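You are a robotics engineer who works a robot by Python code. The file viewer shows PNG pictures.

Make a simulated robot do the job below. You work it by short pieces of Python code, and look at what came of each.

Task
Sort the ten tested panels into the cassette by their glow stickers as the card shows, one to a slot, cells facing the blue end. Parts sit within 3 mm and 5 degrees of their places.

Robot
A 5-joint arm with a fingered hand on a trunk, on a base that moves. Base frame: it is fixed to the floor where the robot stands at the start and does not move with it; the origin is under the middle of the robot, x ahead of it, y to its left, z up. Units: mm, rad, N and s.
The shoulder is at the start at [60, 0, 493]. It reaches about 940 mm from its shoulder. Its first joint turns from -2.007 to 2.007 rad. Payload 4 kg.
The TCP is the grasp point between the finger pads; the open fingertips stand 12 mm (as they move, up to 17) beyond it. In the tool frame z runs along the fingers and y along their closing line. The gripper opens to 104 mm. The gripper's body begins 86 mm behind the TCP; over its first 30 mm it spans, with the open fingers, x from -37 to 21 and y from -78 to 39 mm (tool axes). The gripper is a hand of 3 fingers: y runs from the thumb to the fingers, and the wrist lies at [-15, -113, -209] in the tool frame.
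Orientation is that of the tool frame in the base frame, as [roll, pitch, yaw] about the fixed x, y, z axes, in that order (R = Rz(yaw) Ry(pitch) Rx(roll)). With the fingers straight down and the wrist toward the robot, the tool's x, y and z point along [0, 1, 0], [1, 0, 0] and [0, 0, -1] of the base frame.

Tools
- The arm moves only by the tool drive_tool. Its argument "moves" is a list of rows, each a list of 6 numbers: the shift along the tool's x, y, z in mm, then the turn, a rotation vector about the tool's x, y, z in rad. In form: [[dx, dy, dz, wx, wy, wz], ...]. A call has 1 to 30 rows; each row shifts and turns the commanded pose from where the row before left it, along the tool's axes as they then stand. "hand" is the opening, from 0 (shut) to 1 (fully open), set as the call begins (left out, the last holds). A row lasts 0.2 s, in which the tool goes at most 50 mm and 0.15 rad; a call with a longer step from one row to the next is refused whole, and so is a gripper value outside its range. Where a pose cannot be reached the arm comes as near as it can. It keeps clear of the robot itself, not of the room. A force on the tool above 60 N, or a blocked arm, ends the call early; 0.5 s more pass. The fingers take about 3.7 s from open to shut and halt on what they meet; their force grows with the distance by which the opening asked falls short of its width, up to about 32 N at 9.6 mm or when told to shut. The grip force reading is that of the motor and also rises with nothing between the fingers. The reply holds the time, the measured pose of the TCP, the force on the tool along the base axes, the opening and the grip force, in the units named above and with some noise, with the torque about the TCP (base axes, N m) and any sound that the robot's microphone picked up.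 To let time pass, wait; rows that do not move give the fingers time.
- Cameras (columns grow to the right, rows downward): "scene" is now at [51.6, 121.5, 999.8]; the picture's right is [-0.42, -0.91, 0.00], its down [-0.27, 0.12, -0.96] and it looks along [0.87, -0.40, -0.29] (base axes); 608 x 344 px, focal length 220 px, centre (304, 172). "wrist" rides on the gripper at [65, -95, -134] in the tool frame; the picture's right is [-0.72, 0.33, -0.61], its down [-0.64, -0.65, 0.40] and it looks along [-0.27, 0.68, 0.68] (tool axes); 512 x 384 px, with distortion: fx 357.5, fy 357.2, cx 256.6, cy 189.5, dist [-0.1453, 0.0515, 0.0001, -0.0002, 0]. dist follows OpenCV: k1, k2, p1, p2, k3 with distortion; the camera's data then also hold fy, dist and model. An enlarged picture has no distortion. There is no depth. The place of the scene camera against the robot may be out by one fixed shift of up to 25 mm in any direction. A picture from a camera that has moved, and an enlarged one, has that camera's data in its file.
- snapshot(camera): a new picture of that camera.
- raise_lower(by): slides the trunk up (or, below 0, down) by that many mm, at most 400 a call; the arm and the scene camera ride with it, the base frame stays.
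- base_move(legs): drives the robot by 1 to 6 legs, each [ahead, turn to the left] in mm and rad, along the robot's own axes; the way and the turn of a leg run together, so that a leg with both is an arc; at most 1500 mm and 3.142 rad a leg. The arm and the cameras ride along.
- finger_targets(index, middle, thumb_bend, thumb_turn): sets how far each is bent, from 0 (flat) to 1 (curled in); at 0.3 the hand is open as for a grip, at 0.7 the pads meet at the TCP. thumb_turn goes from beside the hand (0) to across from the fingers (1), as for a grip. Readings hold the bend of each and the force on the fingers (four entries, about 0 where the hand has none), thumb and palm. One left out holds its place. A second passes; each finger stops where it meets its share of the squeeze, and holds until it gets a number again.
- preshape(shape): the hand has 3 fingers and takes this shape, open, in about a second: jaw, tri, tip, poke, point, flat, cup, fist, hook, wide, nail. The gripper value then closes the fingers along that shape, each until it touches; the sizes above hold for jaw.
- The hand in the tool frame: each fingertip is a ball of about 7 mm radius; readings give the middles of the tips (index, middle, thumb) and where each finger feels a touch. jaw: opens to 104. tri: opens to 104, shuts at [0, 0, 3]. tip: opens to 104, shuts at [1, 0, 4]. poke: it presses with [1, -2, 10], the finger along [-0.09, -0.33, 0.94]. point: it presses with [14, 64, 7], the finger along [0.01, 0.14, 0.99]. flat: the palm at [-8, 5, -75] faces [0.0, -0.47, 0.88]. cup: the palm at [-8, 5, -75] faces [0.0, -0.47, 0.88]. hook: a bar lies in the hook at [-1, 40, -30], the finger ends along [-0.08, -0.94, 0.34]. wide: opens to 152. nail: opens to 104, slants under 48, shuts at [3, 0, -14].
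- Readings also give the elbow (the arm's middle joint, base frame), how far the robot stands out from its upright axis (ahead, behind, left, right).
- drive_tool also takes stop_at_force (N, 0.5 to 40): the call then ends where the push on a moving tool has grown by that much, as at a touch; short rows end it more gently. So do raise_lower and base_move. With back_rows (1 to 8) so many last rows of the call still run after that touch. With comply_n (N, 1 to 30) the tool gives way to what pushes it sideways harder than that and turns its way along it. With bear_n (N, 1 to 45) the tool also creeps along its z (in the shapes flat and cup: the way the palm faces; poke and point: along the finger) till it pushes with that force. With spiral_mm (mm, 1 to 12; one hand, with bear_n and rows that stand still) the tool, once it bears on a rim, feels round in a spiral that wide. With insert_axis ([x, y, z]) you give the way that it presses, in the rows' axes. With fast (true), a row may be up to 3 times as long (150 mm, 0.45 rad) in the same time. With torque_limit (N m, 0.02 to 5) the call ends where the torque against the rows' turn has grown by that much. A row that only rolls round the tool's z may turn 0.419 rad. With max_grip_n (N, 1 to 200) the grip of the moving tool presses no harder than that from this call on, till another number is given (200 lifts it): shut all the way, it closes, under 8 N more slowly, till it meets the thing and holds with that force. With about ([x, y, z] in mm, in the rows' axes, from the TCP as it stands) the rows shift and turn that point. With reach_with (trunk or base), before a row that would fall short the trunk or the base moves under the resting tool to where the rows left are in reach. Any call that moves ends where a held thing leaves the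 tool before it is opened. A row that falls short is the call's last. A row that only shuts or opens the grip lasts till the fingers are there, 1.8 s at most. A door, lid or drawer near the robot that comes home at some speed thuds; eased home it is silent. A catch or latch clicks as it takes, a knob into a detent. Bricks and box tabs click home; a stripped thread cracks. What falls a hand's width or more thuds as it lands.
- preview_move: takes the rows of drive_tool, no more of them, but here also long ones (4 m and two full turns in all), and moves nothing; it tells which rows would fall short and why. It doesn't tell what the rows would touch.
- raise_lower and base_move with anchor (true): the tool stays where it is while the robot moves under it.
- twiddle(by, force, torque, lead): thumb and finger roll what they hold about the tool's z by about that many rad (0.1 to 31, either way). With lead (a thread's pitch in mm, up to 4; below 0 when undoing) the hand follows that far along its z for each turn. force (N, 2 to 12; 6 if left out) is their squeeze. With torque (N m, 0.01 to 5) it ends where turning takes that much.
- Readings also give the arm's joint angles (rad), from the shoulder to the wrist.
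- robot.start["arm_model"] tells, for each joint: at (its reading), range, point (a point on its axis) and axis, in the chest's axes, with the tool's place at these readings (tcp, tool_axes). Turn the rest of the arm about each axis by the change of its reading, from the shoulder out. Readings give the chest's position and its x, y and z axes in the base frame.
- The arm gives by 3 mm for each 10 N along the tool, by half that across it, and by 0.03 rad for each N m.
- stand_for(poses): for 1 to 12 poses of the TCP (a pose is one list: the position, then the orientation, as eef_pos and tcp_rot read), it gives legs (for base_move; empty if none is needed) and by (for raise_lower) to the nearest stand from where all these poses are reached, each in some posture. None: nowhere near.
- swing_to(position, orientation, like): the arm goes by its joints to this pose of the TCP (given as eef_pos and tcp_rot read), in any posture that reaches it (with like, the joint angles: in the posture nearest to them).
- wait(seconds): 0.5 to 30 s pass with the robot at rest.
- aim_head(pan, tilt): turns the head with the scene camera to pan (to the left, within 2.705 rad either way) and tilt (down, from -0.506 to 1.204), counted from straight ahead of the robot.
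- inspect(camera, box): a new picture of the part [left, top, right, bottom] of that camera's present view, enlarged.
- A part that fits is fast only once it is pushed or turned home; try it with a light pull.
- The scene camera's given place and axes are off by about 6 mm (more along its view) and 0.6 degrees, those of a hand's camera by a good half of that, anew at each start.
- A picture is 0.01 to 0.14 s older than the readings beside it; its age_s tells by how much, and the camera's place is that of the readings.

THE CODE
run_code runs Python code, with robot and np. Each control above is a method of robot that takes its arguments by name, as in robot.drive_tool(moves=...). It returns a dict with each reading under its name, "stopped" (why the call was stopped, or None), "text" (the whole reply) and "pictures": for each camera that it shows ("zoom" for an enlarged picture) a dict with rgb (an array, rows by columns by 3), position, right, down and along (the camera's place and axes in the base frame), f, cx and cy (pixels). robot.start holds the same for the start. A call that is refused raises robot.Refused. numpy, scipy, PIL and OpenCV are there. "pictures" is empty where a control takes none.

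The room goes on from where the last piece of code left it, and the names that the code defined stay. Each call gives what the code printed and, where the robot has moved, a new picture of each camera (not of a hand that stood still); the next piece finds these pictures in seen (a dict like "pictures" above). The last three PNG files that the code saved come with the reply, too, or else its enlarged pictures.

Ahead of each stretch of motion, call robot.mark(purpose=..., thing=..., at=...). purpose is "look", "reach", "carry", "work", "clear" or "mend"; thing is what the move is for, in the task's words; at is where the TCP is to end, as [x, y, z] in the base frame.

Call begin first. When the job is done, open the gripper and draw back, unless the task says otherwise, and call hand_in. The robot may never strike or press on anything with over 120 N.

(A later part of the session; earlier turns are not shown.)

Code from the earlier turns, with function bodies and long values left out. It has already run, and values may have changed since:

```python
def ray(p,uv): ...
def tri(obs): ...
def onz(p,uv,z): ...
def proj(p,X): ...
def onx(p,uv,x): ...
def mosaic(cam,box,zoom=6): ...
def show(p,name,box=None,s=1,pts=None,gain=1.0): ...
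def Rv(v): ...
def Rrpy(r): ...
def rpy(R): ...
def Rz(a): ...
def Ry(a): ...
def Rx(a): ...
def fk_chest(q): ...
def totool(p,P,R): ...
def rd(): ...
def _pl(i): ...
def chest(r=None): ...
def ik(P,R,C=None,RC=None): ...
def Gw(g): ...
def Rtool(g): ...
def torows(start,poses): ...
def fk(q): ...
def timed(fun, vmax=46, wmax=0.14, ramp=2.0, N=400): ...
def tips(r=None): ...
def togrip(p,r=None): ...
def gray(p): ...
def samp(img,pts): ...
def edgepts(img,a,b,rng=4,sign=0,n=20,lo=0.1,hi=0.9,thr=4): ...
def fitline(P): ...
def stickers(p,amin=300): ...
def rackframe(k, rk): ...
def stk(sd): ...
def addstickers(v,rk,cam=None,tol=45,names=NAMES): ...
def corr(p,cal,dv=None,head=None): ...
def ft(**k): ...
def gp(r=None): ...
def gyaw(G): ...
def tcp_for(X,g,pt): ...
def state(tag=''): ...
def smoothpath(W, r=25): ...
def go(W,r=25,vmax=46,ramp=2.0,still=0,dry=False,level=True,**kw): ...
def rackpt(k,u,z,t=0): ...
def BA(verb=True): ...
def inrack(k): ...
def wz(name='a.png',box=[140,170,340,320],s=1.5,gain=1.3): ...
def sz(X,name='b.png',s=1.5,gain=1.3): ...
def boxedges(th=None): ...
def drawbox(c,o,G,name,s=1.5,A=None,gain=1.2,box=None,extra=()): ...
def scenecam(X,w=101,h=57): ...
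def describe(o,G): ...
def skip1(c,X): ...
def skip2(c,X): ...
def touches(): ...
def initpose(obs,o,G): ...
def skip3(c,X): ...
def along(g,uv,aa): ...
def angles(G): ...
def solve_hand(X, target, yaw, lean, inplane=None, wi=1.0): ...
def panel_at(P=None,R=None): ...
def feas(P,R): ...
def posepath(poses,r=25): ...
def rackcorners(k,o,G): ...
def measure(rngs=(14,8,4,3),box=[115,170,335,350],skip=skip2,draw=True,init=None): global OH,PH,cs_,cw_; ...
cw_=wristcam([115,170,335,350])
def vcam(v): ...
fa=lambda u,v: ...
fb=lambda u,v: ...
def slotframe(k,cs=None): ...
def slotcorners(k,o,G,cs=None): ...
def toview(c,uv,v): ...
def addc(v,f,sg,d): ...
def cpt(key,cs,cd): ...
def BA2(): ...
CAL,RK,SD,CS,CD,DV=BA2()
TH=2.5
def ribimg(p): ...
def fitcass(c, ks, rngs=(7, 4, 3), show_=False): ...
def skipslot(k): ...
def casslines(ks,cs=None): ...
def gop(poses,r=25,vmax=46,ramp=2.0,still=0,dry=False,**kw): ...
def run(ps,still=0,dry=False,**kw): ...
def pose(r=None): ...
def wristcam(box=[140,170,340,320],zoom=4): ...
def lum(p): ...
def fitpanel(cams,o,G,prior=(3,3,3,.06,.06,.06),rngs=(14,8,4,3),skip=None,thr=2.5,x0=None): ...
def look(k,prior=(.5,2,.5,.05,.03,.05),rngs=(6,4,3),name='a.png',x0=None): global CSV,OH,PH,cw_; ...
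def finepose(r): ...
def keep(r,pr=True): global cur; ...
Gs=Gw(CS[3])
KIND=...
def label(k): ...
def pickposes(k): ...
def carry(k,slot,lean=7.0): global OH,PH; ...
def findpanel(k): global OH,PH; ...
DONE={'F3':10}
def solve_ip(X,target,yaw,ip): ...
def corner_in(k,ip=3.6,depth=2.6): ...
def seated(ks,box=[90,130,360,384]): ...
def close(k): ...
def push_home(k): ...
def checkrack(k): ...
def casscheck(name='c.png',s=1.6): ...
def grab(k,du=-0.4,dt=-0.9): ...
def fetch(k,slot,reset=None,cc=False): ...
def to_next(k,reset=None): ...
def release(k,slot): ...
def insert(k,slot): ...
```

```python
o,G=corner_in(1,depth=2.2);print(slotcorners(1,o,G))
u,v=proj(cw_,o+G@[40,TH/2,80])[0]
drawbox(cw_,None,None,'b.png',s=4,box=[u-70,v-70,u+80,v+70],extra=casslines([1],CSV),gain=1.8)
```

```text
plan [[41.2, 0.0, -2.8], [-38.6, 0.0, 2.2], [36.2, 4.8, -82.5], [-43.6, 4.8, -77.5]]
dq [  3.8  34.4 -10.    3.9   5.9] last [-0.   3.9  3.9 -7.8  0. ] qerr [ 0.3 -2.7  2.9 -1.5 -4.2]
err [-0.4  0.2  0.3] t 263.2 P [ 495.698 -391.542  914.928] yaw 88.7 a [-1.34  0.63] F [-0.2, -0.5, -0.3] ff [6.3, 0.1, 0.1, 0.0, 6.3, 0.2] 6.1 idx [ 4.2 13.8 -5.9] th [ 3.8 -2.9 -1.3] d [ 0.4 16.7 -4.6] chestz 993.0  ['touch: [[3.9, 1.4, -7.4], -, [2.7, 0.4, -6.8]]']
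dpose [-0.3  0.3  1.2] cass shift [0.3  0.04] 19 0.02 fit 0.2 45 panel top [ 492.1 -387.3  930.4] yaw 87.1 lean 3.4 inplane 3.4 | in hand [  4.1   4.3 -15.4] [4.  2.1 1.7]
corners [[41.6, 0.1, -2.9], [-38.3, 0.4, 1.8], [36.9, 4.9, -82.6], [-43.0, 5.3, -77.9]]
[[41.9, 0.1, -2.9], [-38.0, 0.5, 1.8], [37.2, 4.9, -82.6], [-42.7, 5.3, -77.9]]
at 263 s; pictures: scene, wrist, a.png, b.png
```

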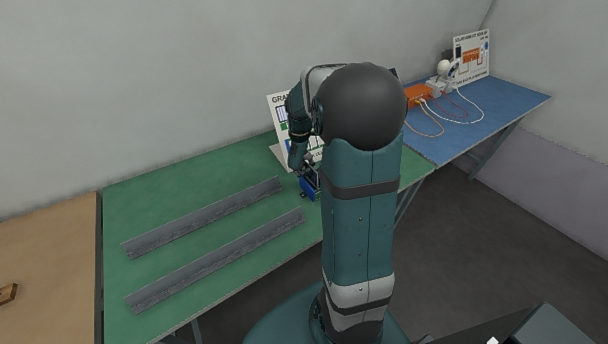

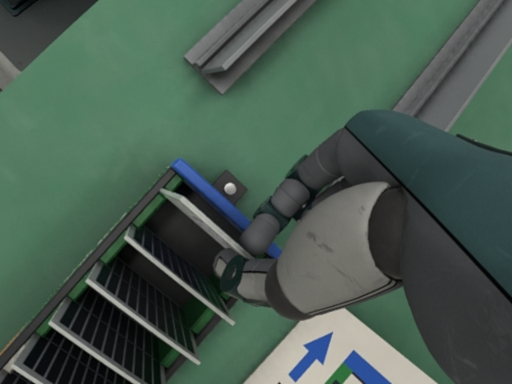

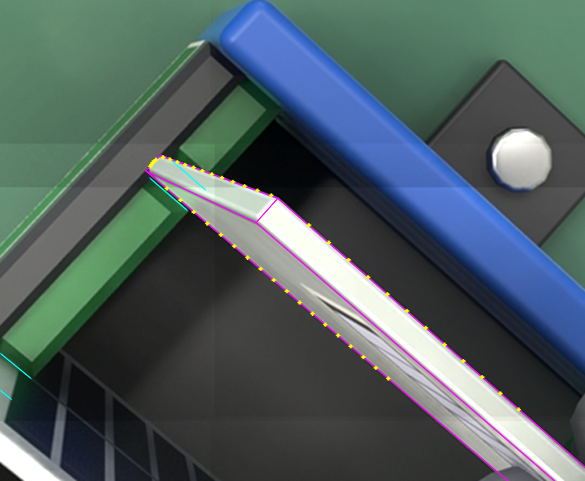

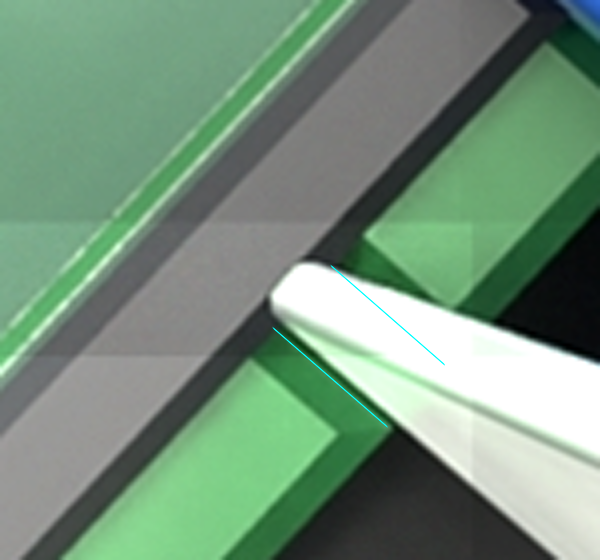

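```python
dep=push_home(1)
if dep>42.5: release('B5',1)
wz('b.png',s=1.0);
```

```text
dq [  10.4   67.1   52.1 -119.2  -10.4] last [ -0.    6.9   4.  -10.8   0. ] qerr [ 2.5 -1.2  1.3 -1.5 -1.6]
err [-0.3 -0.5  0. ] t 266.7 P [ 493.077 -396.131  869.73 ] yaw 88.6 a [-1.24  0.65] F [0.5, 0.1, -0.7] ff [7.5, 0.0, 0.1, 0.0, 7.0, 0.0] 7.2 idx [ 4.2 13.8 -5.9] th [ 4.3 -2.9 -1.3] d [-0.1 16.7 -4.6] chestz 993.0  ['touch: [[5.6, 2.4, -6.9], -, [2.2, -1.6, -9.7]]']
pinch [  0.   -0.4 -23.1] depth 44.9 torque [0.0, -0.03, -0.01]
{'thumb_bend': 0.672, 'thumb_turn': 1.0} t 268.0 bend [0.75, 0.97, 0.46, 1.0] F [0.0, 0.0, 0.0, 0.0, 0.0, 0.0] 0.0 open 8.3 idx [ 4.2 13.8 -5.9] th [  0.8 -10.1  -4.9] d [ 3.4 23.9 -1. ] 24.2 None
None
at 268 s; pictures: scene, wrist, b.png
```

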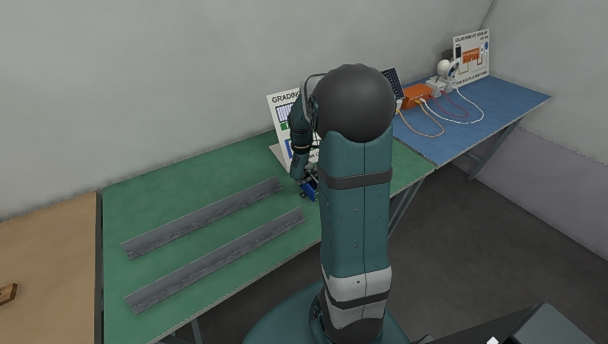

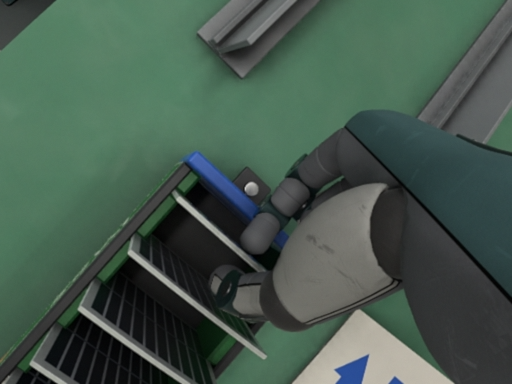

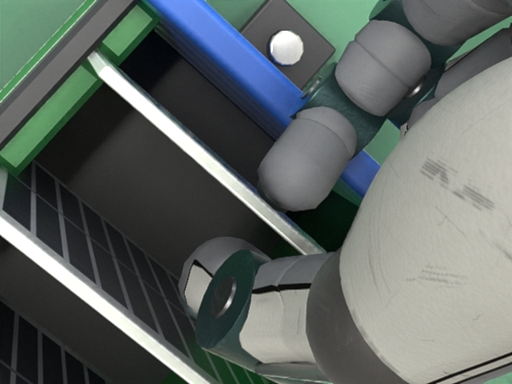

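```python
P,R=pose();end=np.array([285,-640,1010.])
robot.mark(purpose='clear',thing='cassette',at=end.tolist())
run([feas(P+Gs@[0,2.8,-h],R) for h in (1,8,26,52,74,85)])
P,R=pose();f=posepath([(P,R),(P+[-60,-30,50],Rz(-0.1)@R),(end,Rtool(CS[3]-0.65))],[60])
run([feas(*p) for p in timed(f,vmax=36,ramp=3)],still=3,hand=1.0)
print(cur['opening'],cur['shape'])
c=casscheck(s=2.4)
res=[]
for k in range(1,11):
    s,Gs=slotframe(k);a,b=proj(c,[s+Gs@[36,-1.25,CD[5]-78.5],s+Gs@[-36,-1.25,CD[5]-78.5]])
    up=proj(c,s+Gs@[0,-1.25,CD[5]-79.5])[0]-proj(c,s+Gs@[0,-1.25,CD[5]-78.5])[0]
    d=(b-a)/np.linalg.norm(b-a);nr=np.array([-d[1],d[0]]);sg=np.sign(nr@up)
    E=edgepts(gray(c),a,b,rng=4,sign=-sg);off=(E-a)@nr/(nr@up)
    res.append((k,round(float(np.median(off[:7])),1),round(float(np.median(off[-7:])),1)))
print('top edge height against the seated line (near, far) mm',res);print(sorted((v,KIND[k]) for k,v in DONE.items()))
drawbox(c,None,None,'a.png',s=2.4,gain=1.5,box=[30,30,560,400])
```

```text
dq [  -7.  -118.7 -105.1  223.8    7. ] last [  0.  -39.  -49.2  88.2   0. ] qerr [-6.2  1.2 -2.2  1.1  4.3]
err [1.6 2.4 0.2] t 269.6 P [ 494.674 -391.051  954.993] yaw 88.8 a [-1.28  0.58] F [-1.0, 0.7, -0.2] ff [0.0, 0.0, 0.0, 0.1, 0.0, 0.0] 0.0 idx [ 4.2 13.8 -5.9] th [ 0.8 -7.8 -4.1] d [ 3.4 21.6 -1.8] chestz 993.0  []
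dq [ 728.1   90.2 -281.5  166.8  -41.8] last [ 41.7  37.2 -51.7  12.5   8.9] qerr [ 2.5 -4.1 -2.9  7.6 -3. ]
err [-1.2  0.4  2.9] t 272.9 P [ 283.787 -639.642 1012.865] yaw 49.5 a [0.08 0.08] F [-0.1, -0.03, 0.1] ff [0.0, 0.0, 0.0, 0.0, 0.0, 0.0] 0.1 idx [-0.3 43.8 37. ] th [ -0.2 -47.6 -34.2] d [-0.1 91.4 71.3] chestz 993.0  []
97.7 nail
top edge height against the seated line (near, far) mm [(1, -1.4, -1.7), (2, -0.4, -0.6), (3, 0.0, -0.1), (4, -0.6, -0.8), (5, -0.8, -1.0), (6, -1.0, -1.2), (7, -0.6, -0.6), (8, -0.4, -0.5), (9, -0.9, -0.9), (10, -0.9, -0.8)]
[(1, 'pass'), (2, 'pass'), (3, 'pass'), (4, 'pass'), (5, 'pass'), (6, 'dark strip'), (7, 'dark strip'), (8, 'dark strip'), (9, 'no glow'), (10, 'no glow')]
at 273 s; pictures: scene, wrist, c.png, a.png
```

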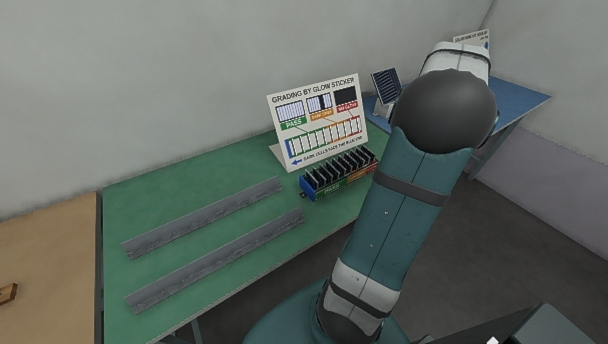

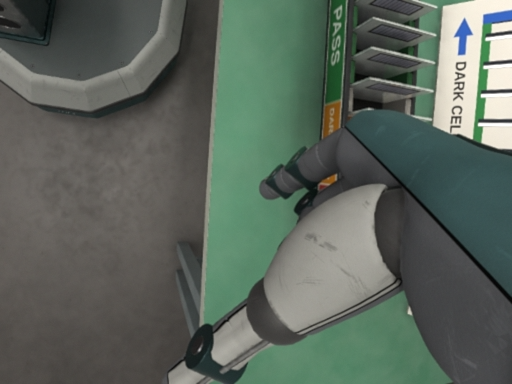

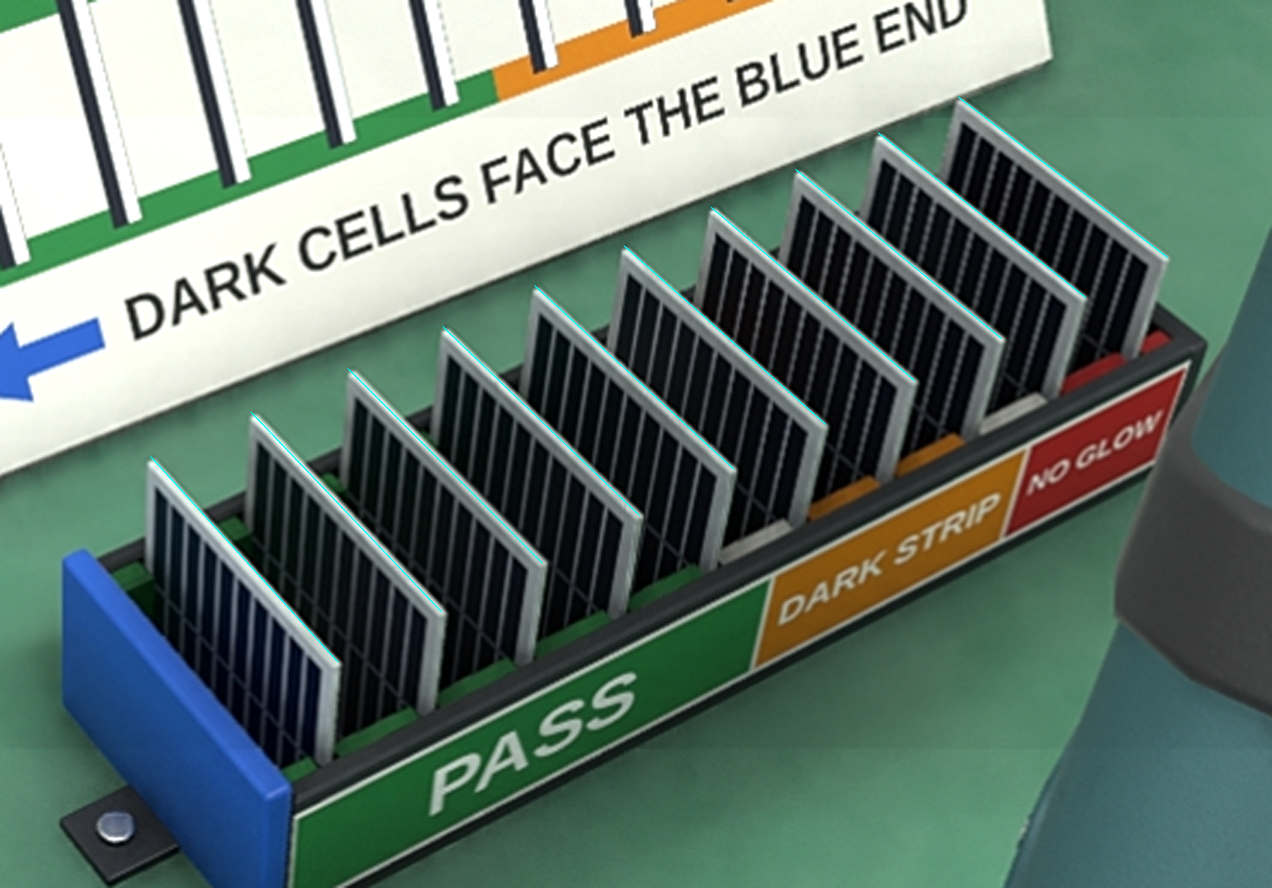

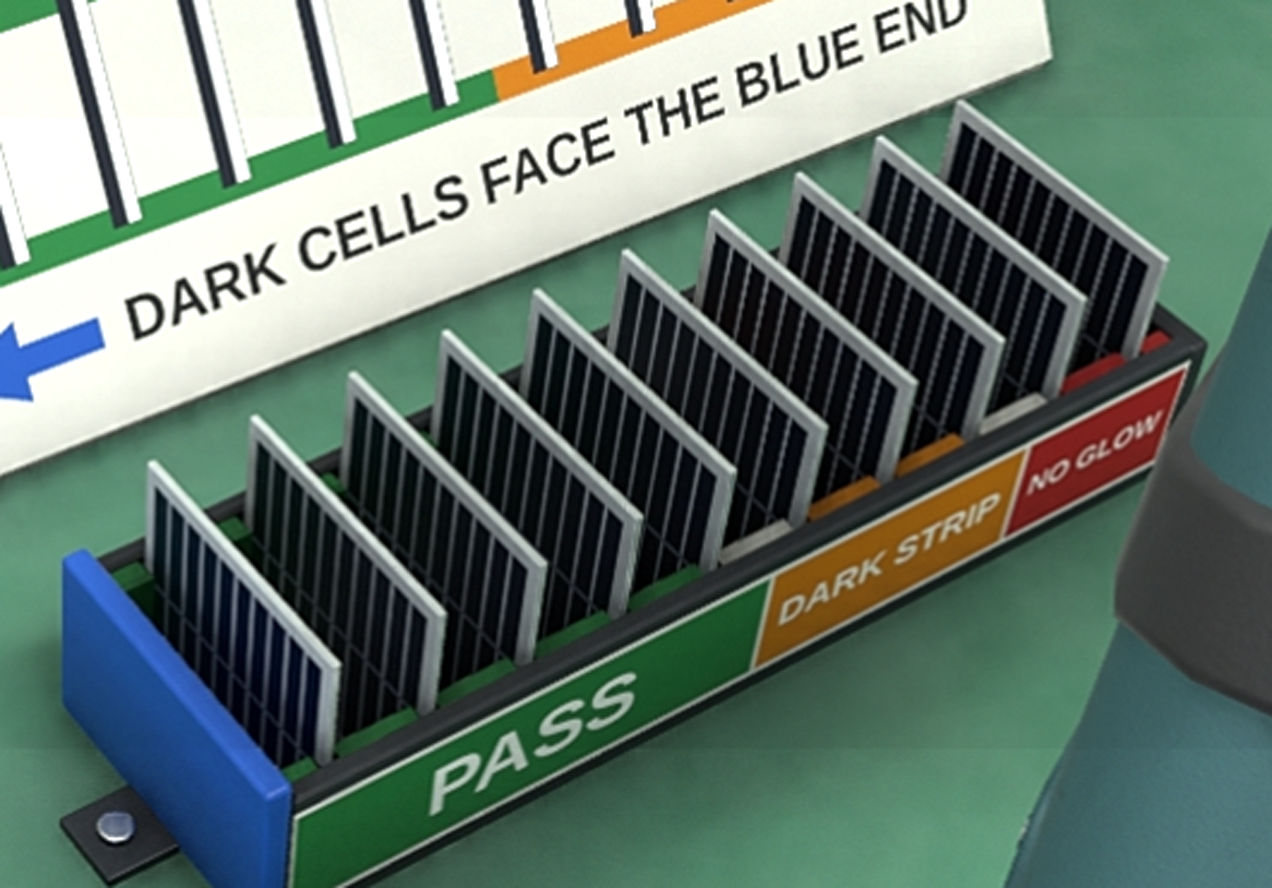

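Request:
hand_in()

```text
Handed in.
```

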